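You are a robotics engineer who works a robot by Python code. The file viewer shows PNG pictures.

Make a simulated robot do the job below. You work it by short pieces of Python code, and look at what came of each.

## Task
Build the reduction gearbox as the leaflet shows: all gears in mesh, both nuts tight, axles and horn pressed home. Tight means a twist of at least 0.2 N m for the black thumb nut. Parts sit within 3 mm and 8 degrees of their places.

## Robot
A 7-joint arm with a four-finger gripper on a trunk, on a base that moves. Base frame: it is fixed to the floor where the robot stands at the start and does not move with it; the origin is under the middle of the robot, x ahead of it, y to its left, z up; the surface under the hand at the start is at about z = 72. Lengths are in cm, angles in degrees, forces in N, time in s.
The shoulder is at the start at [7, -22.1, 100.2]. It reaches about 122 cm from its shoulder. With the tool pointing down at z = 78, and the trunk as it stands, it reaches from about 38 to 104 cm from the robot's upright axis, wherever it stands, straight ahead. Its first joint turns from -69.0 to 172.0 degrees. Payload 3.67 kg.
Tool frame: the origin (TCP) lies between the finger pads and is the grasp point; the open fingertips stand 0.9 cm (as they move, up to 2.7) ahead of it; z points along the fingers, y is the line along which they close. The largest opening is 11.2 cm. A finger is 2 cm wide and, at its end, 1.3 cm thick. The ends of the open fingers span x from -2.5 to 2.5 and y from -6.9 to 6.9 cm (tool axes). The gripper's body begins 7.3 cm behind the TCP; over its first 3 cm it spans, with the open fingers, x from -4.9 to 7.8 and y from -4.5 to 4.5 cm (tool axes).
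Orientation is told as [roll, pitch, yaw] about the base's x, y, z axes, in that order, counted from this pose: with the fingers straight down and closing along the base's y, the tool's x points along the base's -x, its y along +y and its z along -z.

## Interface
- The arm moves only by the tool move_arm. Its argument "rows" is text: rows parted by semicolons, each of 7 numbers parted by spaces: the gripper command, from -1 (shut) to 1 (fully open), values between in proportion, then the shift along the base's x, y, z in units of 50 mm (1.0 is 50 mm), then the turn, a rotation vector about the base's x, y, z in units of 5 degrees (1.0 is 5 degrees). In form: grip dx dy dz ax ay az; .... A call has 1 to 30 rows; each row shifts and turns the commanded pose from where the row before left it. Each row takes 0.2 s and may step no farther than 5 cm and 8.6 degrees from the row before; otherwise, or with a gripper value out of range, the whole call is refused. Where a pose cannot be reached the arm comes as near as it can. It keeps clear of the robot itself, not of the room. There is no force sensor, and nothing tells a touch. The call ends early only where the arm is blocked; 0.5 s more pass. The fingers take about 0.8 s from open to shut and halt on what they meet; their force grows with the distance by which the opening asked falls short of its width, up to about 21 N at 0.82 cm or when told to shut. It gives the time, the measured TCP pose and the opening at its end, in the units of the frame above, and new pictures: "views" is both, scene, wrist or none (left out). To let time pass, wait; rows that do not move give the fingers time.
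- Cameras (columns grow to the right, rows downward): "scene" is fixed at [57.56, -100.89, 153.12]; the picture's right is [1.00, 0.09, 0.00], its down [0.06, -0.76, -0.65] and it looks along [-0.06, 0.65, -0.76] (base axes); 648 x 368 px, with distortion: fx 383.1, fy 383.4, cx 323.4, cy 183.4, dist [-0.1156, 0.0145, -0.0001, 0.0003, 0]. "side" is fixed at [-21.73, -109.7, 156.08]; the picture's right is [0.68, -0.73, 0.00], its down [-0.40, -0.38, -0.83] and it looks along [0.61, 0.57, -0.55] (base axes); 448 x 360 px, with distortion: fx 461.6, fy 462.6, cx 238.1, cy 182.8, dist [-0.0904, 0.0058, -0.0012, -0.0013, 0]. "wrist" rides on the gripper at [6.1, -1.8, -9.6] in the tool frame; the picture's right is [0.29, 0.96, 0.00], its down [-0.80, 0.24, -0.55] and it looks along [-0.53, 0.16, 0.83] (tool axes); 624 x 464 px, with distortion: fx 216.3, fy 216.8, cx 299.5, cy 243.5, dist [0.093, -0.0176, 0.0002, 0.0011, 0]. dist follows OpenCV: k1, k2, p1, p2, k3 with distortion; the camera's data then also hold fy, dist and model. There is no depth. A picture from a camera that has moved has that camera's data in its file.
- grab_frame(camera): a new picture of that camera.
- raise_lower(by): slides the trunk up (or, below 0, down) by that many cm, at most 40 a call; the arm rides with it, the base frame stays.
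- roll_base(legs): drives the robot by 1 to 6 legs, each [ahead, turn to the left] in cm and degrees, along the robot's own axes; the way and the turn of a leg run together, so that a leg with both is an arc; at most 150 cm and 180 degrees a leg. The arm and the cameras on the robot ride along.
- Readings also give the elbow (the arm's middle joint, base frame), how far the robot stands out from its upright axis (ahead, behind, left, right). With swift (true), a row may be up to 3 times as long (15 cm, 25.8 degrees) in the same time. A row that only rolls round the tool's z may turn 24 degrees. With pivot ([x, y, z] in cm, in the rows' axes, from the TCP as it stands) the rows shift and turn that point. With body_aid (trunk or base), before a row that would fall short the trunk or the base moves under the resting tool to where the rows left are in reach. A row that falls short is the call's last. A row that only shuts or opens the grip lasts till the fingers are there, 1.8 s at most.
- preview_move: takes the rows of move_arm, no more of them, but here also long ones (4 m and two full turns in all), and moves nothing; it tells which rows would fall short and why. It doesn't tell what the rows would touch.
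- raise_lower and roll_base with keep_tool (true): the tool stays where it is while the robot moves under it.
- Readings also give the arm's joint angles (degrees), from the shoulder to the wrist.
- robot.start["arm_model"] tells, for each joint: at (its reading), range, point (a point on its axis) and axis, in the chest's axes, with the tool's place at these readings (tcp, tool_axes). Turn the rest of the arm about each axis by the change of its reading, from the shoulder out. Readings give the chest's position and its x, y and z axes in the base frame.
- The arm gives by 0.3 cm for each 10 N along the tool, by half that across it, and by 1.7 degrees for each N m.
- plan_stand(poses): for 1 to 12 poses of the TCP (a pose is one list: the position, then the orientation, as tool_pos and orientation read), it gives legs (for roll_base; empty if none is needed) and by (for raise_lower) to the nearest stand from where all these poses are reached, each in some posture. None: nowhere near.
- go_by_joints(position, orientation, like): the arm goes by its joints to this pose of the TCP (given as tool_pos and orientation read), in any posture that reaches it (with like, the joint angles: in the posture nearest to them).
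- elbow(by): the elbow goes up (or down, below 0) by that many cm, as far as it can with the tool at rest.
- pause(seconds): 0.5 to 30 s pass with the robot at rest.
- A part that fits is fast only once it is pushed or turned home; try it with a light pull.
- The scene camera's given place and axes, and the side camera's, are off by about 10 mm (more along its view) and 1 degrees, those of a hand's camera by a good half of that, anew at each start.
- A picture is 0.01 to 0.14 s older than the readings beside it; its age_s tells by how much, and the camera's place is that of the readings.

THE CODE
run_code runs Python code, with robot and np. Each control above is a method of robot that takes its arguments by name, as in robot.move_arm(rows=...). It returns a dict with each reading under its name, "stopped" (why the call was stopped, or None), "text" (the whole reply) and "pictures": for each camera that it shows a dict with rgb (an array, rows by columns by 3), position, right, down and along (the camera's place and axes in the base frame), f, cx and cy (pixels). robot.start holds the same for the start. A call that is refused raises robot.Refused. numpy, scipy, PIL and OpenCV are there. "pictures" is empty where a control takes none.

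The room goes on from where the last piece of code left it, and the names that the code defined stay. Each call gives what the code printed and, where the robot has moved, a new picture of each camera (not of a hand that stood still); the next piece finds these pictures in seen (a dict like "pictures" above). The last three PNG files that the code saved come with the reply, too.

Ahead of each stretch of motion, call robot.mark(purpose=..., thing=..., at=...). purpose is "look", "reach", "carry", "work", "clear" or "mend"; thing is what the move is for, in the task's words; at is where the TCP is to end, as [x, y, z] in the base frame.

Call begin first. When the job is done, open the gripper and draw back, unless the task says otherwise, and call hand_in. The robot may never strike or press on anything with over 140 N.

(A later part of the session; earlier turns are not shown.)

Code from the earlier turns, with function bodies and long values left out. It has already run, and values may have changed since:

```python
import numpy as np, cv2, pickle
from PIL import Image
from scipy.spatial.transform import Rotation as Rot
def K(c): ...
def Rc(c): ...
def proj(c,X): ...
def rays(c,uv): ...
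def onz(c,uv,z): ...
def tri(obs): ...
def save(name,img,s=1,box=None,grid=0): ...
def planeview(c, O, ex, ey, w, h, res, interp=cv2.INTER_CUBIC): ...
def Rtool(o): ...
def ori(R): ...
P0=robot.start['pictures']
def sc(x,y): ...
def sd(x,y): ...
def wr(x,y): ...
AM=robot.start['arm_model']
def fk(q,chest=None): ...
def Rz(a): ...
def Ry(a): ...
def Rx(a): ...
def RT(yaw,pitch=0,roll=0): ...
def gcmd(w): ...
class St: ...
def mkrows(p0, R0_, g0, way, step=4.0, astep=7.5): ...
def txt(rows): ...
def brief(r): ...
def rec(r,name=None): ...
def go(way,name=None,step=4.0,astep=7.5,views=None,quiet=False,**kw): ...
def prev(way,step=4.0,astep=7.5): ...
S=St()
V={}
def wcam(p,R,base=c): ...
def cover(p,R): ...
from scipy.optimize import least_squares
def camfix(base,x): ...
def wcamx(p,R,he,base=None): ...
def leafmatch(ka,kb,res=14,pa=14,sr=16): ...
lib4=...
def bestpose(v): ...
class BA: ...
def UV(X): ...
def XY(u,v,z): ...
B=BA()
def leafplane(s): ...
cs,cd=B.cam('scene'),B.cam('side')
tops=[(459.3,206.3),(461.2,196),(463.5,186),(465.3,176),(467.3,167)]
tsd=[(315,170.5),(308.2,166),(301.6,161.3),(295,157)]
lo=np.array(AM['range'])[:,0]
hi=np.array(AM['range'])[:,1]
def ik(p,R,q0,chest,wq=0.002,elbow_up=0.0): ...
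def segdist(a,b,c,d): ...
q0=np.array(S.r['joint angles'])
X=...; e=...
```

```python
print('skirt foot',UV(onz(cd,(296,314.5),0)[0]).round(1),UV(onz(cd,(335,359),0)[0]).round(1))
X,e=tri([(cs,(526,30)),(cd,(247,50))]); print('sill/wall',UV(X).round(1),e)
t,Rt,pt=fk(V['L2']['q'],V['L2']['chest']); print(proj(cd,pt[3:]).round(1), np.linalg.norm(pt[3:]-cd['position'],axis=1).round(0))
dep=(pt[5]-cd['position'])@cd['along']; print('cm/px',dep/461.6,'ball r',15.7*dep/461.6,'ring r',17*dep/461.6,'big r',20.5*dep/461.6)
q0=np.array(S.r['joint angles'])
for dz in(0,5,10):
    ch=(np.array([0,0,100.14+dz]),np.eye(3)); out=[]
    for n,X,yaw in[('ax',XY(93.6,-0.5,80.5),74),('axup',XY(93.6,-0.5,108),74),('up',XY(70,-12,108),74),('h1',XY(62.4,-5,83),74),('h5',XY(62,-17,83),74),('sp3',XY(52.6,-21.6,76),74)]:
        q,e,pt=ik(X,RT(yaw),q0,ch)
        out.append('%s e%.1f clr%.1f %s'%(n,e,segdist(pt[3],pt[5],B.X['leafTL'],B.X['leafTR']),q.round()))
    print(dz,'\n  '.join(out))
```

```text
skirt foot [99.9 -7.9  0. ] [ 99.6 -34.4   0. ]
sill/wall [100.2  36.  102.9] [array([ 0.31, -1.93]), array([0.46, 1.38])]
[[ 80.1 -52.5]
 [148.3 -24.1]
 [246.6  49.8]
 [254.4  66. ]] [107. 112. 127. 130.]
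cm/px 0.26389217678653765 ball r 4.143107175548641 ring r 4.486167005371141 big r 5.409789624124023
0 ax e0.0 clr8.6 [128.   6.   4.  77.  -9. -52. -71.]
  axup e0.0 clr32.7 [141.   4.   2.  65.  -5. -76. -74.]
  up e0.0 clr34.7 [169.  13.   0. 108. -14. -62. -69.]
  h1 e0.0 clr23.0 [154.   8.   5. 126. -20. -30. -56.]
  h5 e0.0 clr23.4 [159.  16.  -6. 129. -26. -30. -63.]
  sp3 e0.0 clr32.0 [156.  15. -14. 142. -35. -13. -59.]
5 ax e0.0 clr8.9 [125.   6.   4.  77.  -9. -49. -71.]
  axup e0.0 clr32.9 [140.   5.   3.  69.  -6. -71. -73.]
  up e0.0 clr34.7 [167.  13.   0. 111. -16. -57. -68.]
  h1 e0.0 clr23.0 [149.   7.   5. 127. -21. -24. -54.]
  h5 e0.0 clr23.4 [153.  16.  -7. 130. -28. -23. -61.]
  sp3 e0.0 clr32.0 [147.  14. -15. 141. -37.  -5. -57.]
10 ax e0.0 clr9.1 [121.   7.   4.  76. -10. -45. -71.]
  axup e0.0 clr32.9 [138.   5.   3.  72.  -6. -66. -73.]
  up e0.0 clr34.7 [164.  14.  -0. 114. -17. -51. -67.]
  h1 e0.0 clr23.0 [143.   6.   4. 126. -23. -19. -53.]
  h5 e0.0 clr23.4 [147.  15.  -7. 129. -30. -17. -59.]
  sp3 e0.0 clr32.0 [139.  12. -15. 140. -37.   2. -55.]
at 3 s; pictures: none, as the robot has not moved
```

```python
robot.mark(purpose='reach',thing='axle',at=XY(93.5,-0.5,80.4).round(1).tolist())
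r=robot.raise_lower(by=6); brief(r); S.p=S.p+[0,0,6]; rec(r)
r=go([(XY(90,-2,104.5),RT(25,-6),gcmd(7))],'A0',views='both')
save('a.png',r['pictures']['wrist']['rgb'],2.5)
```

```text
t 4.6 pos [77.49, -30.55, 105.75] ori [0.1, -27.7, -16.2] open 11.21 q [157.9, -7.3, -12.4, 109.3, 17.1, -23.4, -4.1] chest [0.01, -0.13, 106.17] stopped None
t 6.5 pos [85.99, -26.92, 104.44] ori [-0.3, -6.0, 25.1] open 7.04 q [144.6, 3.4, -2.4, 83.1, 1.7, -56.0, -30.0] chest [-0.03, -0.11, 106.17] stopped None
   err [ 0.03 -0.19 -0.06] [-0.27 -0.13  0.07]
at 6 s; pictures: scene, wrist, side, a.png
```

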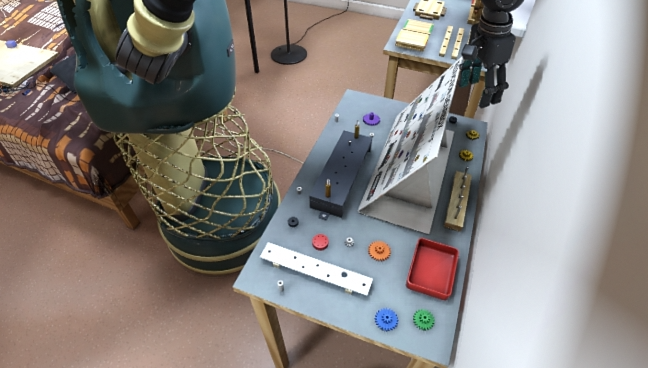

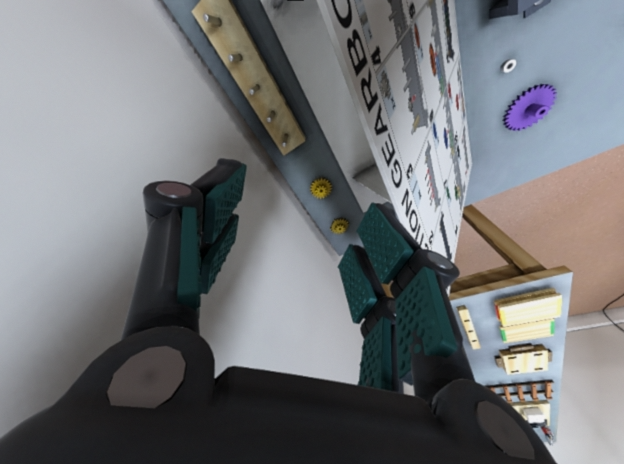

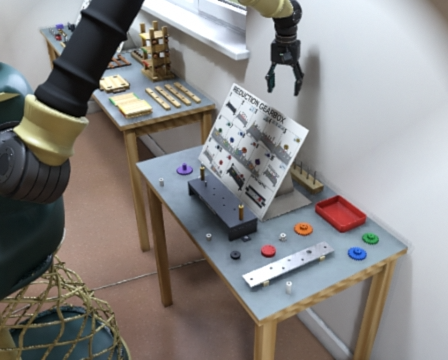

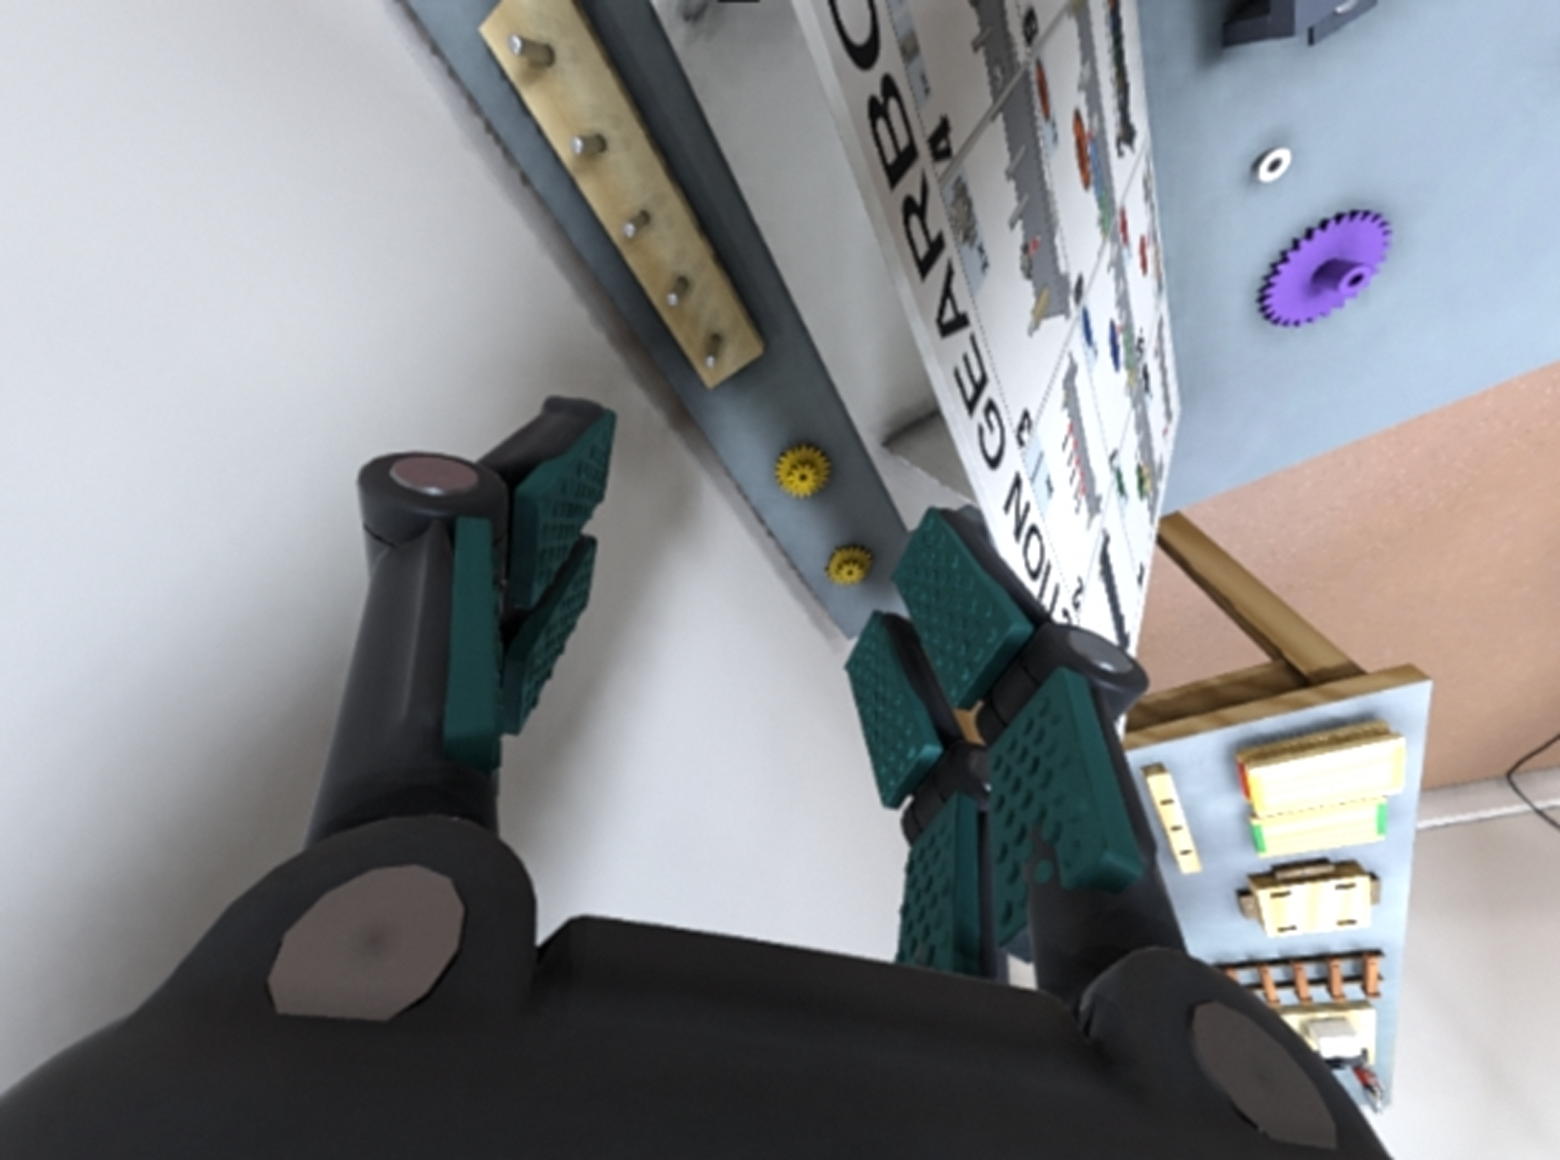

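```python
r=go([(XY(93.2,-0.7,101.5),RT(74),gcmd(2.6)),(XY(93.4,-0.5,92),None,None)],'A1',views='both')
save('a.png',r['pictures']['wrist']['rgb'],2.5)
t,Rt,pt=fk(r['joint angles'],V['A1']['chest']); print('clr',segdist(pt[3],pt[5],B.X['leafTL'],B.X['leafTR']), r['elbow'])
```

```text
t 9.0 pos [89.59, -26.31, 91.95] ori [-0.2, -0.1, 74.0] open 2.66 q [131.8, 9.3, 7.8, 76.7, -14.3, -56.3, -67.7] chest [-0.02, -0.1, 106.18] stopped None
   err [-0.05 -0.08 -0.05] [ 0.04 -0.22 -0.  ]
clr 17.907486040323526 [47.52, -30.33, 137.8]
at 9 s; pictures: scene, wrist, side, a.png
```

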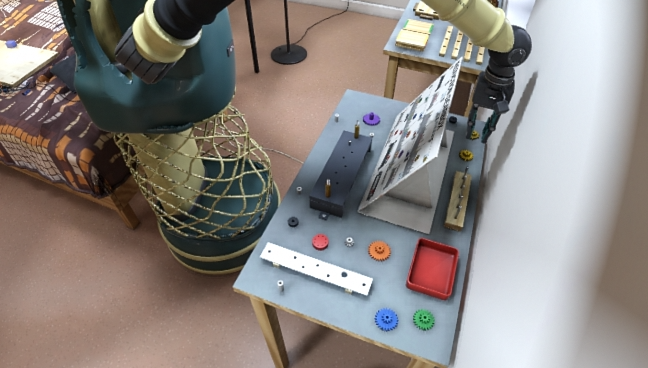

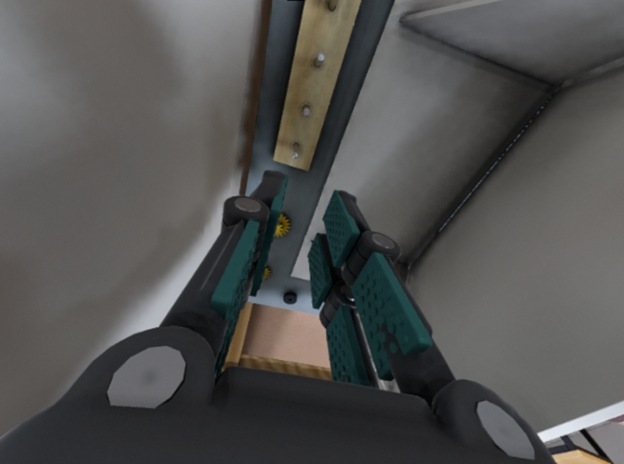

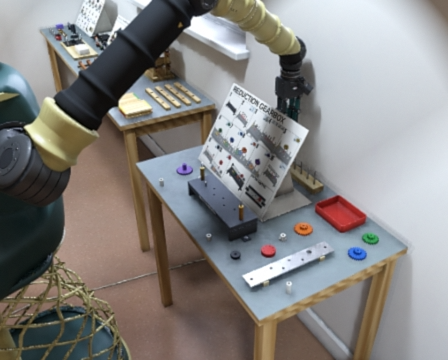

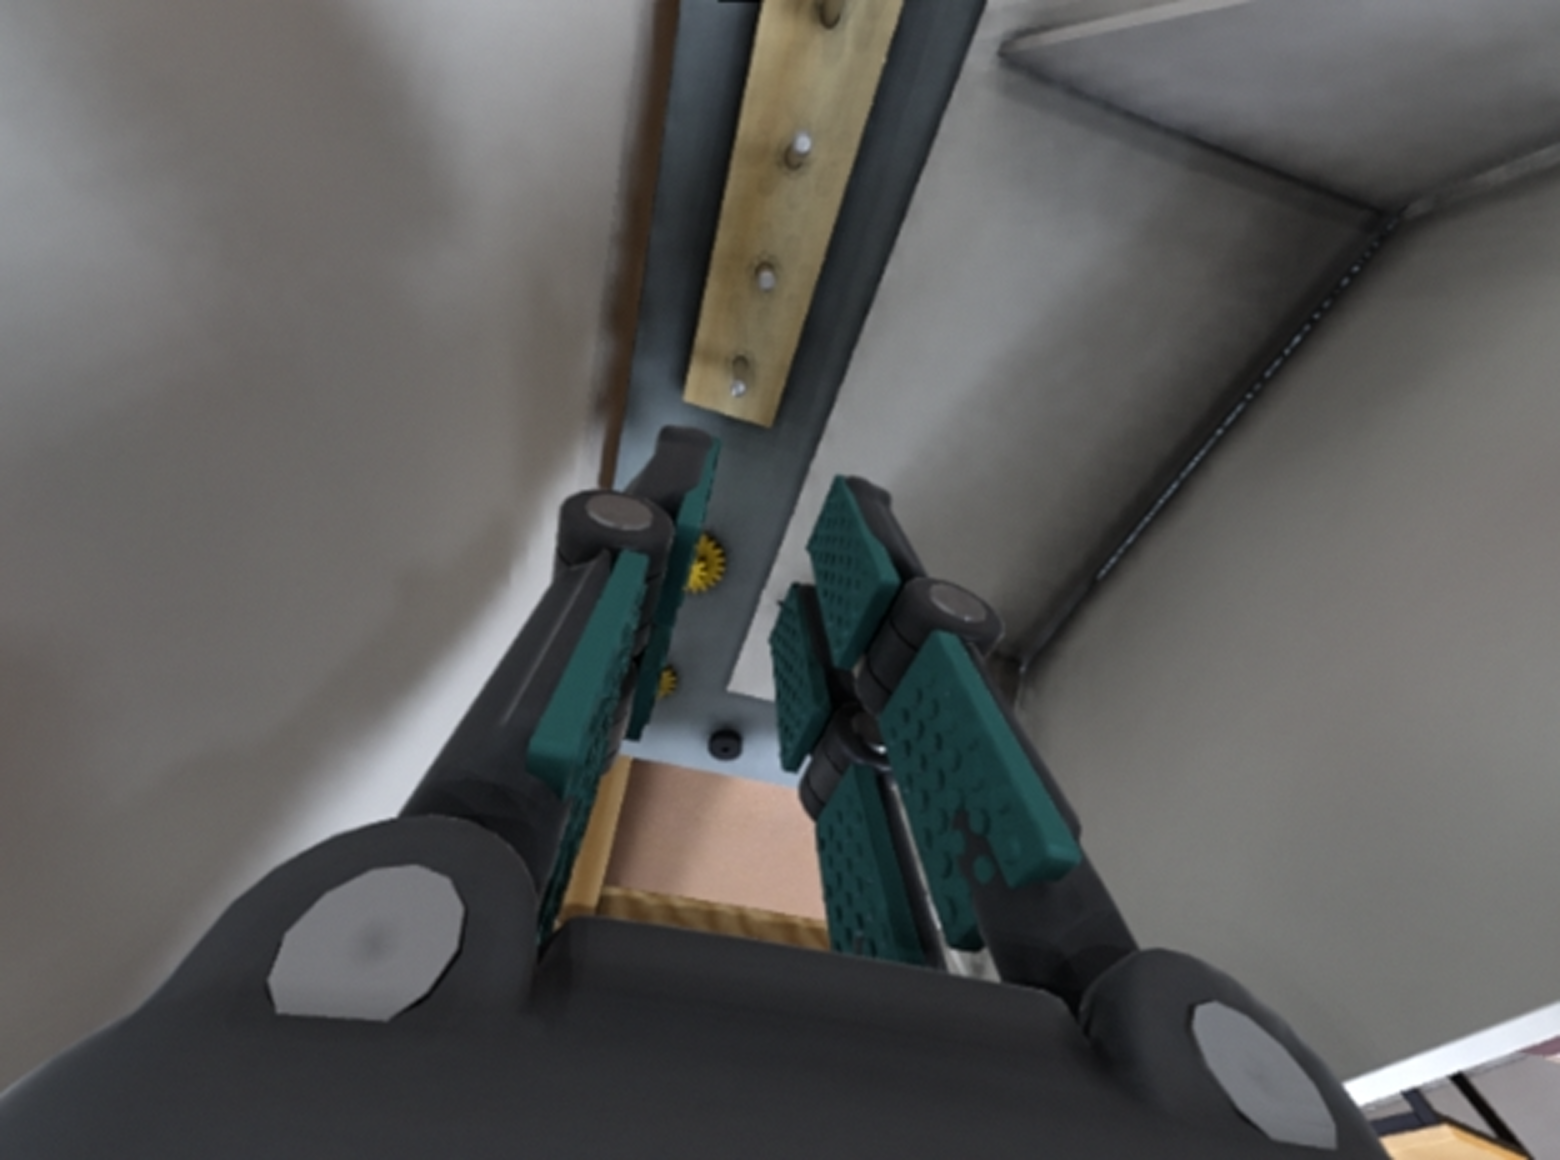

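```python
lib5 = r'''
def img(view):
    return P0[view]['rgb'] if view in('scene','side') else V[view]['pics']['wrist']['rgb']
def crop(im,uv,half,s,gain=True):
    # crop centred exactly on uv
    n=int(2*half*s); g=(np.arange(n)+.5-n/2)/s
    mx,my=np.meshgrid((uv[0]+g).astype(np.float32),(uv[1]+g).astype(np.float32))
    c=cv2.remap(im,mx,my,cv2.INTER_LANCZOS4)
    if gain:
        lo_,hi_=np.percentile(c,[.2,99.8]); c=np.clip((c.astype(float)-lo_*.7)/(hi_-lo_*.7+1e-6)*245,0,255).astype(np.uint8)
    return c
def montage(name,items,half=10,s=14,cols=5,gain=True):
    tiles=[]
    for it in items:
        lab,view,uv=it[:3]; im=img(view) if isinstance(view,str) else view
        c=crop(im,uv,half,s,gain); n=c.shape[0]; m=n//2
        cv2.circle(c,(m,m),2,(255,0,0),-1)
        for k in range(-int(half),int(half)+1):
            L=10 if k%5==0 else 4
            cv2.line(c,(int(m+k*s),n-L),(int(m+k*s),n),(255,0,0),1); cv2.line(c,(0,int(m+k*s)),(L,int(m+k*s)),(255,0,0),1)
        if len(it)>3:
            for poly in it[3]:
                q=((np.atleast_2d(poly)-np.array(uv))*s+n/2-.5)
                if len(q)==1: cv2.circle(c,tuple(np.round(q[0]).astype(int)),3,(0,255,255),-1)
                else: cv2.polylines(c,[np.round(q*16).astype(np.int32)],False,(0,255,255),1,cv2.LINE_AA,4)
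        cv2.putText(c,'%s %.1f,%.1f'%(lab,uv[0],uv[1]),(12,14),0,.45,(255,0,255),1,cv2.LINE_AA)
        tiles.append(cv2.copyMakeBorder(c,0,2,0,2,cv2.BORDER_CONSTANT,value=(255,255,255)))
    cols=min(cols,len(tiles))
    while len(tiles)%cols: tiles.append(np.zeros_like(tiles[0]))
    Image.fromarray(np.vstack([np.hstack(tiles[i:i+cols]) for i in range(0,len(tiles),cols)])).save(name)
def circ(C,r,R=np.eye(3),n=48):
    a=np.linspace(0,2*np.pi,n+1); return np.array(C)+r*(np.cos(a)[:,None]*R[:,0]+np.sin(a)[:,None]*R[:,1])
def z25(x,y): return ((x+.5)/2.5-.5,(y+.5)/2.5-.5)
'''
open('lib5.py','w').write(lib5); exec(lib5)
its=[('a%d'%(5-i),'A0',z25(*p)) for i,p in enumerate([(517,46),(579,146),(630,230),(674,299),(710,359)])]
its+=[('a%d'%(3-i),'A1',z25(*p)) for i,p in enumerate([(802,144),(766,280),(738,388)])]
its+=[('bk1','A1',z25(683,402)),('bk2','A1',z25(772,428)),('bk1','A0',z25(710,389)),('bk2','A0',z25(764,351)),('bk3','A0',z25(480,30)),('nut','A1',z25(725,748)),('stFL','A1',z25(727,690)),
('yA','A0',z25(802,477)),('yB','A0',z25(850,571)),('sp2','A0',z25(1275,165)),('purple','A0',z25(1357,279)),('leafBL','A0',z25(1181,411))]
montage('a.png',its,half=10,s=15)
save('b.png',img('A1'),9,(250,160,400,320),grid=10)
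save('c.png',img('A0'),6,(190,150,430,330),grid=10)
```

```text
at 9 s; pictures: a.png, b.png, c.png
```

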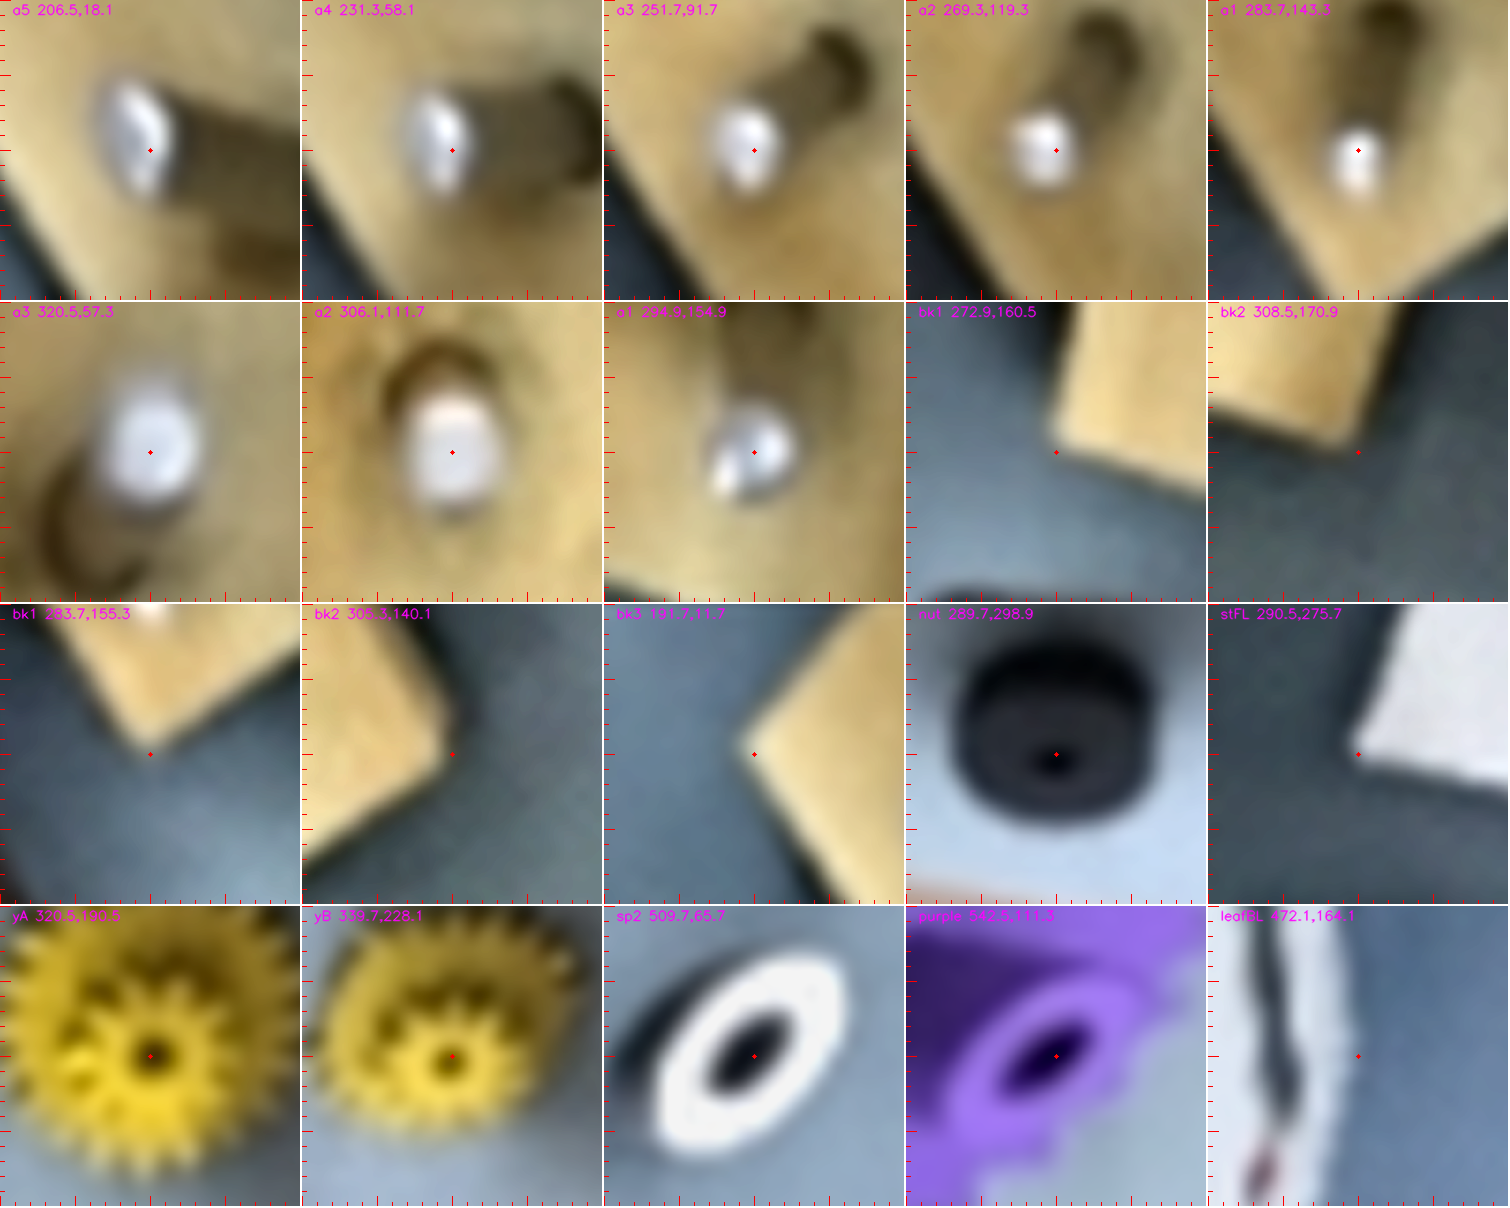

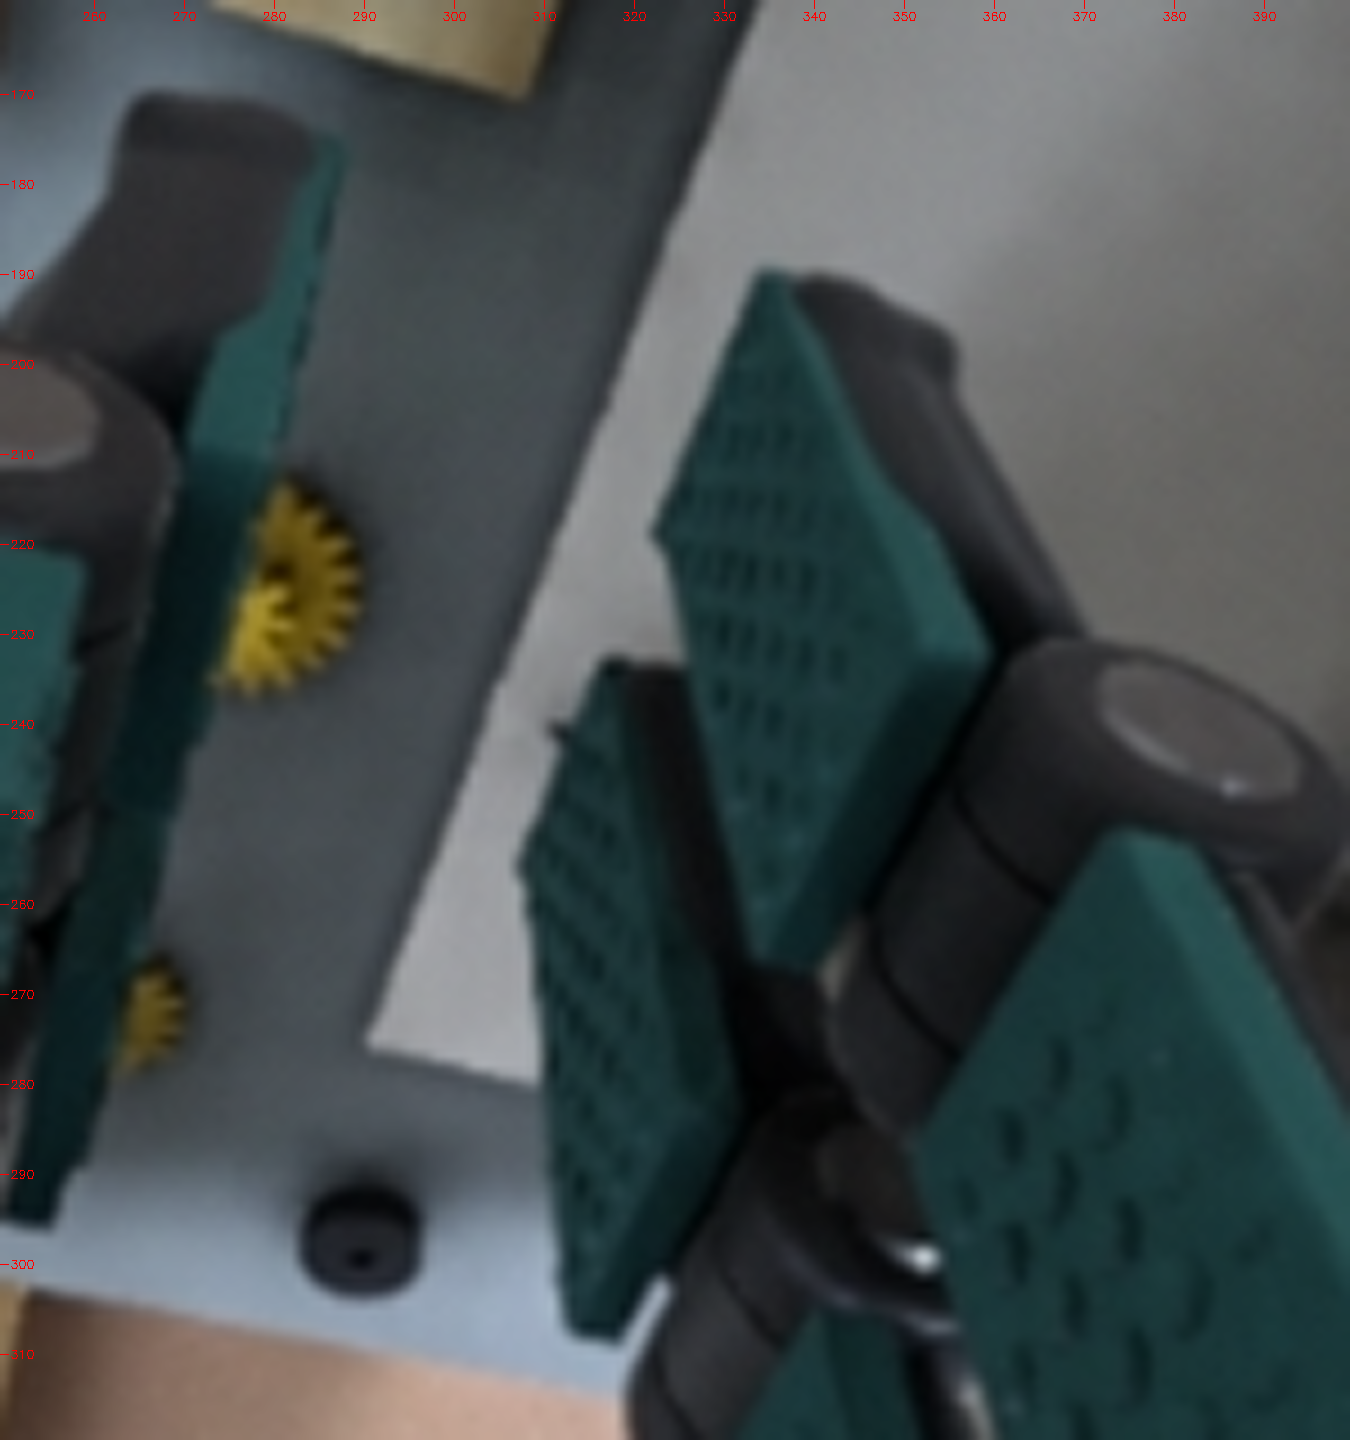

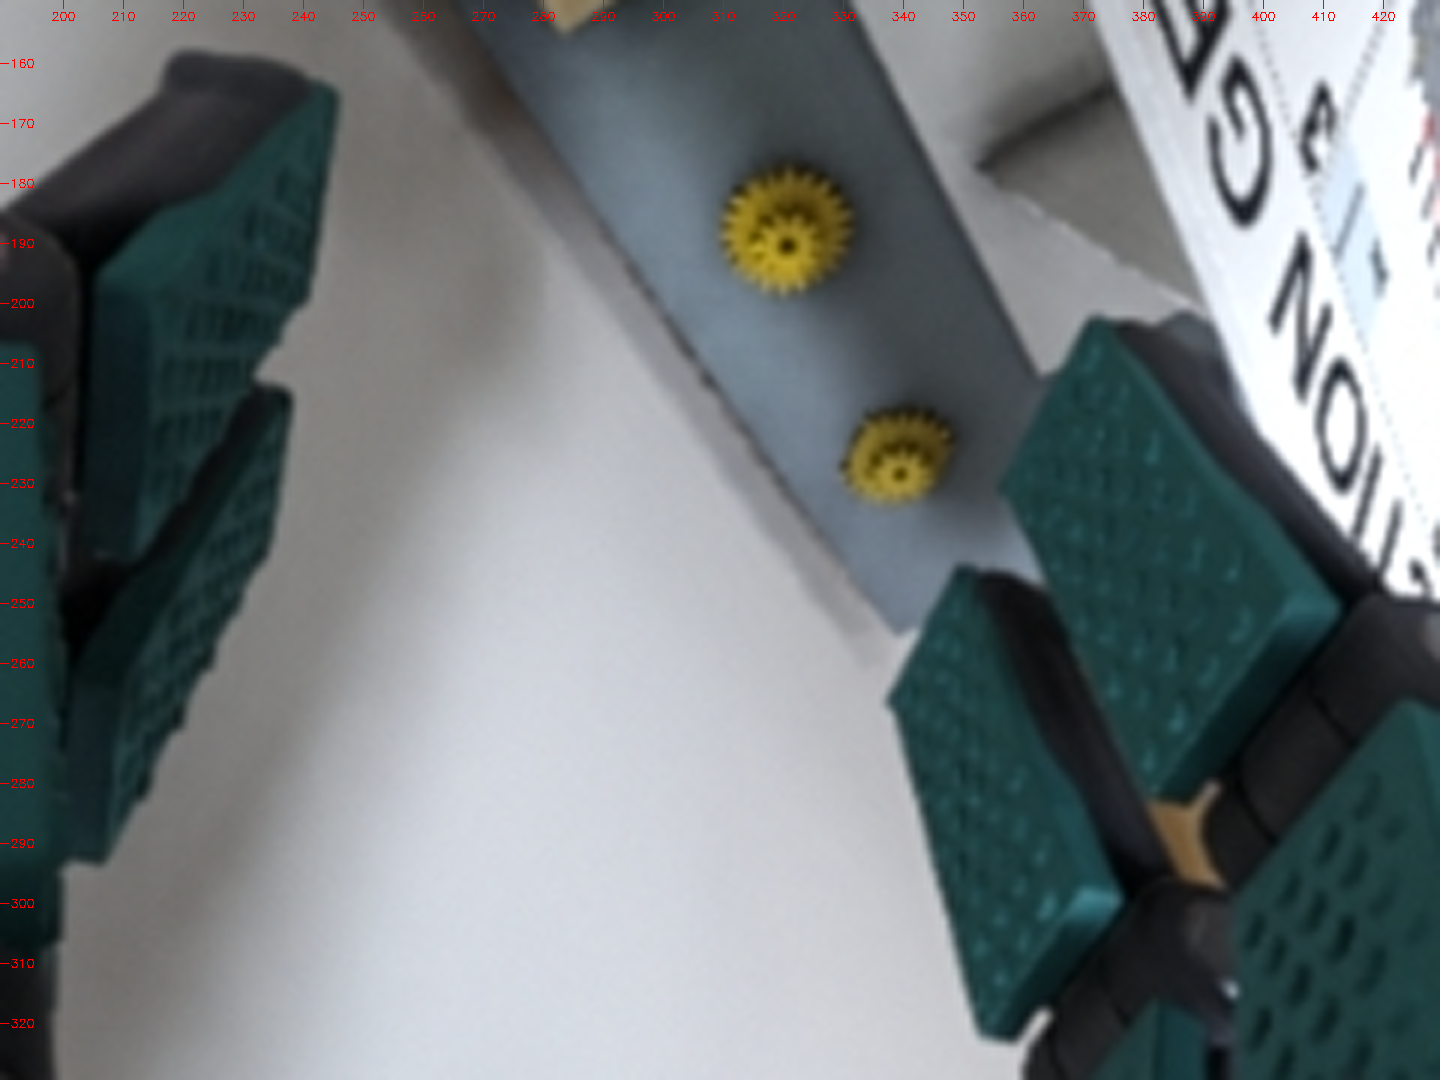

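```python
offs=[(-1,-.7),(-.8,-.6),(-.4,-.3),(-.8,0),(0,.7),(.25,-.2),(.1,.2),(0,.2),(-.45,-.3),(-.4,-.1),(0,.1),(-.2,.5),(-1.1,-.6),(0,.45),(-.6,.2),(.1,0),(-.1,.35),(-.3,-.1),(-.65,.35)]
for it,o in zip(its,offs):
    if it[0]=='bk3': continue
    B.add(it[0],it[1],np.array(it[2])+o,.35)
B.obs=[o for o in B.obs if o[0]!='ax_a']
for i,a in enumerate(tops): B.add('a%d'%(5-i),'scene',a,.5)
for i,a in enumerate(tsd): B.add('a%d'%(5-i),'side',a,.7)
B.add('yA','scene',(466.5,152),.4); B.add('yB','scene',(473,132),.4); B.add('nut','scene',(452.5,118.3),.6); B.add('stFL','scene',(453.7,131),.5)
B.add('bk1','scene',(471,174),.6); B.add('bk2','scene',(456,170.5),.6)
B.solve(); B.show()
save('a.png',img('L2'),8,(150,135,250,275),grid=10); save('b.png',img('L2'),8,(355,205,465,325),grid=10)
```

```text
cost 46.6 n 240 he [0.056 0.227 0.071 0.774 0.089 0.117] sd [0.135 0.132 0.21  0.174 0.17  0.201]
fixed {'scene': [0.39, -0.02, 0.36, -0.16, 0.44, 0.3], 'side': [-0.45, -0.14, 0.89, -0.36, 0.21, 0.39]} {'lu': np.float64(69.207), 'lyaw': np.float64(-16.111), 'ltilt': np.float64(30.073)}
  scene 36 rms 0.19 worst leafTL [-0.   0.6] 
  side 29 rms 0.19 worst leafTL [-0.2 -0.8] 
  start 77 rms 0.12 worst lfL1start18 [ 0.3 -0.1] [ 0.01  0.    0.01  0.04 -0.01 -0.03]
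  L1 47 rms 0.04 worst lfL1L29 [-0.2 -0.1] [ 0.02  0.   -0.01 -0.03  0.   -0.01]
  L2 47 rms 0.04 worst lfL1L29 [0.1 0.1] [-0.02  0.01  0.    0.01 -0.    0.02]
  A0 11 rms 0.09 worst bk1 [-0.1  0.2] [-0.01 -0.02 -0.01 -0.04 -0.02 -0.01]
  A1 7 rms 0.07 worst bk1 [0.2 0. ] [-0.    0.01  0.    0.03  0.01  0.02]
a1 [ 89.87 -27.58  78.96] [0.11 0.11 0.34] uv [94.  -1.7 79. ]
a2 [ 88.87 -31.07  78.96] [0.11 0.12 0.32] uv [94.  -5.4 79. ]
a3 [ 87.89 -34.49  78.98] [0.11 0.13 0.31] uv [94.  -8.9 79. ]
a4 [ 86.92 -37.98  78.97] [0.12 0.14 0.31] uv [ 94.  -12.5  79. ]
a5 [ 85.95 -41.43  79.1 ] [0.12 0.15 0.31] uv [ 94.  -16.1  79.1]
bk1 [ 92.62 -25.92  74.33] [0.13 0.12 0.41] uv [96.2  0.6 74.3]
bk2 [ 88.35 -24.78  74.37] [0.11 0.12 0.37] uv [91.8  0.5 74.4]
blue [ 68.35 -68.83  73.69] [0.18 0.24 0.32] uv [ 84.7 -47.3  73.7]
green [ 76.47 -68.22  73.7 ] [0.18 0.24 0.32] uv [ 92.3 -44.5  73.7]
h1 [ 58.4  -23.25  77.38] [0.12 0.16 0.34] uv [62.5 -6.3 77.4]
h2 [ 56.14 -25.53  77.37] [0.12 0.15 0.34] uv [61.  -9.1 77.4]
h3 [ 56.87 -28.8   77.31] [0.12 0.15 0.33] uv [ 62.6 -12.   77.3]
h4 [ 54.47 -31.5   77.31] [0.13 0.15 0.33] uv [ 61.  -15.3  77.3]
h5 [ 55.1  -35.12  77.36] [0.13 0.15 0.32] uv [ 62.6 -18.6  77.4]
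horn [ 52.13 -50.71  73.52] [0.19 0.23 0.36] uv [ 64.1 -34.4  73.5]
leafBL [72.34 -0.21 72.73] [0.22 0.33 0.48] uv [69.6 19.7 72.7]
leafBR [ 61.04 -40.49  72.78] [0.13 0.16 0.33] uv [ 69.8 -22.1  72.8]
leafTL [87.12 -3.78 97.91] [0.25 0.38 0.34] uv [84.8 20.4 97.9]
leafTR [ 75.53 -44.48  98.46] [0.19 0.24 0.29] uv [ 84.9 -21.9  98.5]
motor [ 57.57 -20.46  78.89] [0.12 0.16 0.34] uv [61.  -3.8 78.9]
nut [90.93 -0.19 73.23] [0.18 0.8  0.75] uv [87.5 24.9 73.2]
nut1 [ 44.67 -45.43  73.41] [0.2  0.24 0.38] uv [ 55.5 -31.4  73.4]
orange [ 66.67 -51.75  73.8 ] [0.14 0.18 0.32] uv [ 78.3 -31.4  73.8]
pinion [ 59.23 -50.07  73.89] [0.14 0.18 0.32] uv [ 70.7 -31.8  73.9]
plate_big [ 58.55 -59.6   73.9 ] [0.16 0.22 0.32] uv [ 72.7 -41.2  73.9]
plate_end [ 63.07 -61.7   73.94] [0.16 0.22 0.31] uv [ 77.6 -41.9  73.9]
plate_end2 [ 40.33 -55.24  74.  ] [0.22 0.26 0.38] uv [ 54. -42.  74.]
purple [64.02 -2.54 75.07] [0.14 0.16 0.33] uv [62.2 15.2 75.1]
sp1 [52.78 -3.86 74.6 ] [0.16 0.24 0.39] uv [51.8 10.8 74.6]
sp2 [ 64.21 -10.22  72.99] [0.13 0.14 0.34] uv [64.5  7.9 73. ]
sp3 [ 44.75 -35.05  73.79] [0.19 0.24 0.38] uv [ 52.7 -21.4  73.8]
sp4 [ 44.53 -63.73  75.36] [0.22 0.27 0.37] uv [ 60.4 -49.   75.4]
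stFL [90.88 -5.31 72.25] [0.17 0.57 0.67] uv [88.8 19.9 72.2]
tableNL [55.57 14.5  71.97] [0.24 0.44 0.48] uv [49.4 29.3 72. ]
tableNR [ 33.2  -64.23  71.62] [0.26 0.29 0.41] uv [ 49.6 -52.6  71.6]
yA [ 92.92 -16.38  73.89] [0.17 0.19 0.45] uv [93.8  9.9 73.9]
yB [96.59 -6.59 73.56] [0.26 0.37 0.59] uv [94.7 20.3 73.6]
at 9 s; pictures: a.png, b.png
```

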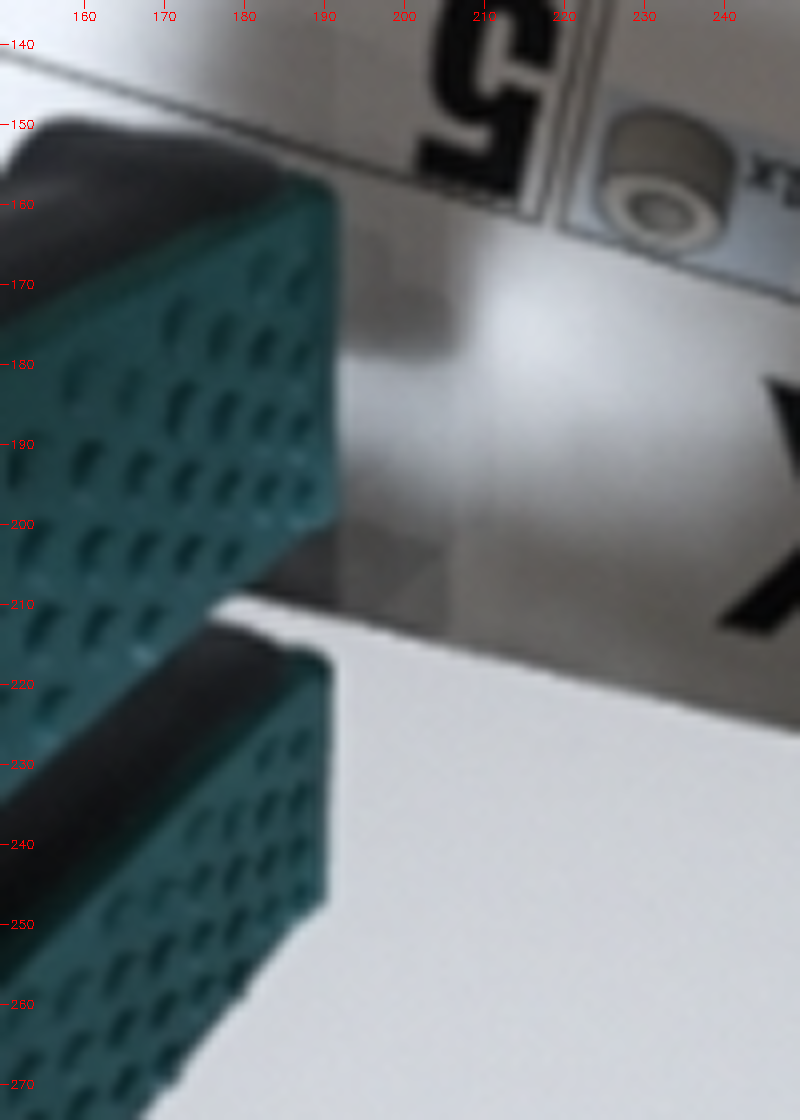

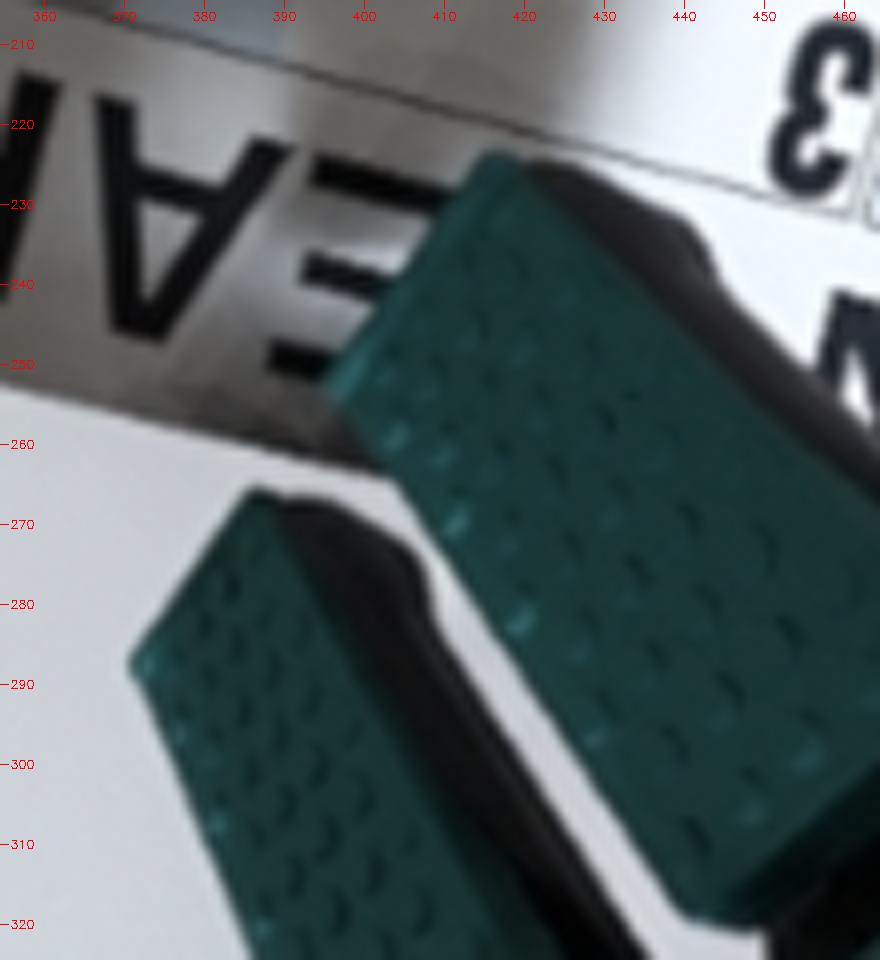

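```python
lib4=lib4.replace("[1/np.array([s.sp]*3+[s.sa]*3)]*nv","[1/np.array([s.sp]*3+[s.sa]*3)*(1000 if v=='tool' else 1) for v in views]")
open('lib4.py','w').write(lib4); old=B; exec(lib4); B=BA(); B.__dict__.update(old.__dict__)
V['tool']={'bp':(np.zeros(3),np.eye(3)),'pics':{'wrist':P0['wrist']}}
pad={11.21:[((191.6,157),(415.3,222.7)),((191.6,199.3),(394.3,252.8)),((191.2,216),(385.8,265)),((190.3,247),(370.3,287.3))],
7.04:[((246.2,163.8),(371.3,202)),((241,199),(355.5,230.5)),((238.3,214.6),(348.7,243.4)),((234,242.5),(337,266.5))],
2.66:[((288.3,174.7),(333.6,189)),(None,(322,219)),(None,(316.3,232.4)),(None,(307,255.5))]}
PADN=[]
for wi,(w,L) in enumerate(pad.items()):
    for j,pr in enumerate(L):
        for sgn,uv in zip((-1,1),pr):
            if uv is None: continue
            n='lgpad%d_%d_%d'%(wi,j,sgn); B.add(n,'tool',uv,.5); B.X[n]=np.array([[2.5,.5,-.5,-2.5][j],sgn*w/2,[.9,2.1,2.65][wi]]); PADN.append((n,wi,j,sgn,w))
B.par.update(pa=2.5,pb=.5,pd=0.0,pz0=.9,pz1=2.1,pz2=2.65)
def padc(s):
    q=s.par; r=[(s.X[n]-np.array([[q['pa'],q['pb'],-q['pb'],-q['pa']][j],sg*(w/2+q['pd']),q['pz%d'%wi]]))/.01 for n,wi,j,sg,w in PADN]
    return np.r_[np.concatenate(r),(q['pz0']-.9)/.1,(q['pz2']-2.65)/.1,q['pd']/.08]
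B.extra.append(padc)
B.solve(); B.show('a'); B.show('h'); B.show('bk'); B.show('table')
```

```text
cost 61.1 n 279 he [0.082 0.003 0.288 0.826 0.019 0.089] sd [0.037 0.034 0.079 0.143 0.135 0.082]
fixed {'scene': [0.42, -0.4, 0.25, -0.17, 0.44, 0.31], 'side': [-0.56, -0.55, 0.78, -0.37, 0.24, 0.36]} {'lu': np.float64(69.376), 'lyaw': np.float64(-16.041), 'ltilt': np.float64(30.065), 'pa': np.float64(2.505), 'pb': np.float64(0.494), 'pd': np.float64(0.025), 'pz0': np.float64(0.874), 'pz1': np.float64(2.268), 'pz2': np.float64(2.643)}
  scene 36 rms 0.19 worst leafTL [-0.   0.6] 
  side 29 rms 0.20 worst leafTL [-0.2 -0.8] 
  start 77 rms 0.12 worst purple [0.4 0.4] [ 0.03 -0.01  0.01  0.02 -0.03 -0.03]
  L1 47 rms 0.04 worst lfL1L29 [-0.2 -0.1] [ 0.02  0.02  0.   -0.01  0.   -0.02]
  L2 47 rms 0.04 worst lfL1L29 [0.1 0.1] [-0.03  0.02  0.01  0.03  0.   -0.  ]
  A0 11 rms 0.10 worst purple [-0.1 -0.2] [ 0.    0.01 -0.02 -0.03 -0.05  0.02]
  A1 7 rms 0.07 worst bk1 [0.2 0. ] [-0.03 -0.04 -0.01 -0.01  0.03  0.01]
  tool 21 rms 0.25 worst lgpad1_1_-1 [-0.   0.6] [-0. -0.  0.  0.  0. -0.]
a1 [ 90.02 -27.67  78.61] [0.07 0.07 0.24] uv [94.2 -1.8 78.6]
a2 [ 89.02 -31.18  78.61] [0.07 0.06 0.2 ] uv [94.2 -5.4 78.6]
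a3 [ 88.04 -34.62  78.63] [0.07 0.07 0.19] uv [94.2 -9.  78.6]
a4 [ 87.06 -38.12  78.63] [0.08 0.08 0.21] uv [ 94.2 -12.6  78.6]
a5 [ 86.09 -41.58  78.76] [0.08 0.09 0.2 ] uv [ 94.2 -16.2  78.8]
h1 [ 58.42 -23.41  77.1 ] [0.09 0.12 0.24] uv [62.6 -6.4 77.1]
h2 [ 56.16 -25.7   77.09] [0.1  0.11 0.24] uv [61.1 -9.2 77.1]
h3 [ 56.89 -28.96  77.02] [0.09 0.1  0.23] uv [ 62.7 -12.2  77. ]
h4 [ 54.49 -31.68  77.02] [0.1  0.09 0.23] uv [ 61.1 -15.4  77. ]
h5 [ 55.12 -35.3   77.07] [0.1  0.08 0.22] uv [ 62.7 -18.7  77.1]
horn [ 52.14 -50.92  73.21] [0.15 0.17 0.28] uv [ 64.2 -34.6  73.2]
bk1 [ 92.78 -26.01  73.96] [0.1  0.09 0.32] uv [96.4  0.6 74. ]
bk2 [ 88.49 -24.87  74.02] [0.08 0.09 0.28] uv [91.9  0.5 74. ]
tableNL [55.59 14.46 71.69] [0.2  0.44 0.39] uv [49.4 29.2 71.7]
tableNR [ 33.16 -64.48  71.32] [0.2  0.19 0.33] uv [ 49.6 -52.8  71.3]
at 9 s; pictures: none, as the robot has not moved
```

```python
RA=RT(74); GX=1.7
p=B.X['a1']-GX*RA[:,0]; p[2]=82.2
r=go([(p,RA,gcmd(2.0))],'A2',step=3.3,views='both')
t,Rt,pt=fk(r['joint angles'],V['A2']['chest']); print('clr',segdist(pt[3],pt[5],B.X['leafTL'],B.X['leafTR']), r['elbow'])
c=B.cam('A2'); its=[(n,'A2',proj(c,B.X[n])[0]) for n in('a1','a2','bk1','bk2','nut','stFL')]
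montage('a.png',its,half=14,s=15,cols=3)
save('b.png',img('A2'),5,(200,0,420,260),grid=10)
```

```text
t 10.1 pos [90.52, -26.25, 82.24] ori [0.0, -0.2, 74.1] open 2.05 q [124.5, 8.5, 6.9, 75.5, -13.5, -50.0, -68.4] chest [0.03, -0.07, 106.36] stopped None
   err [ 0.03 -0.21  0.04] [ 0.19 -0.05  0.1 ]
clr 10.821444064227009 [51.59, -29.22, 132.56]
at 10 s; pictures: scene, wrist, side, a.png, b.png
```

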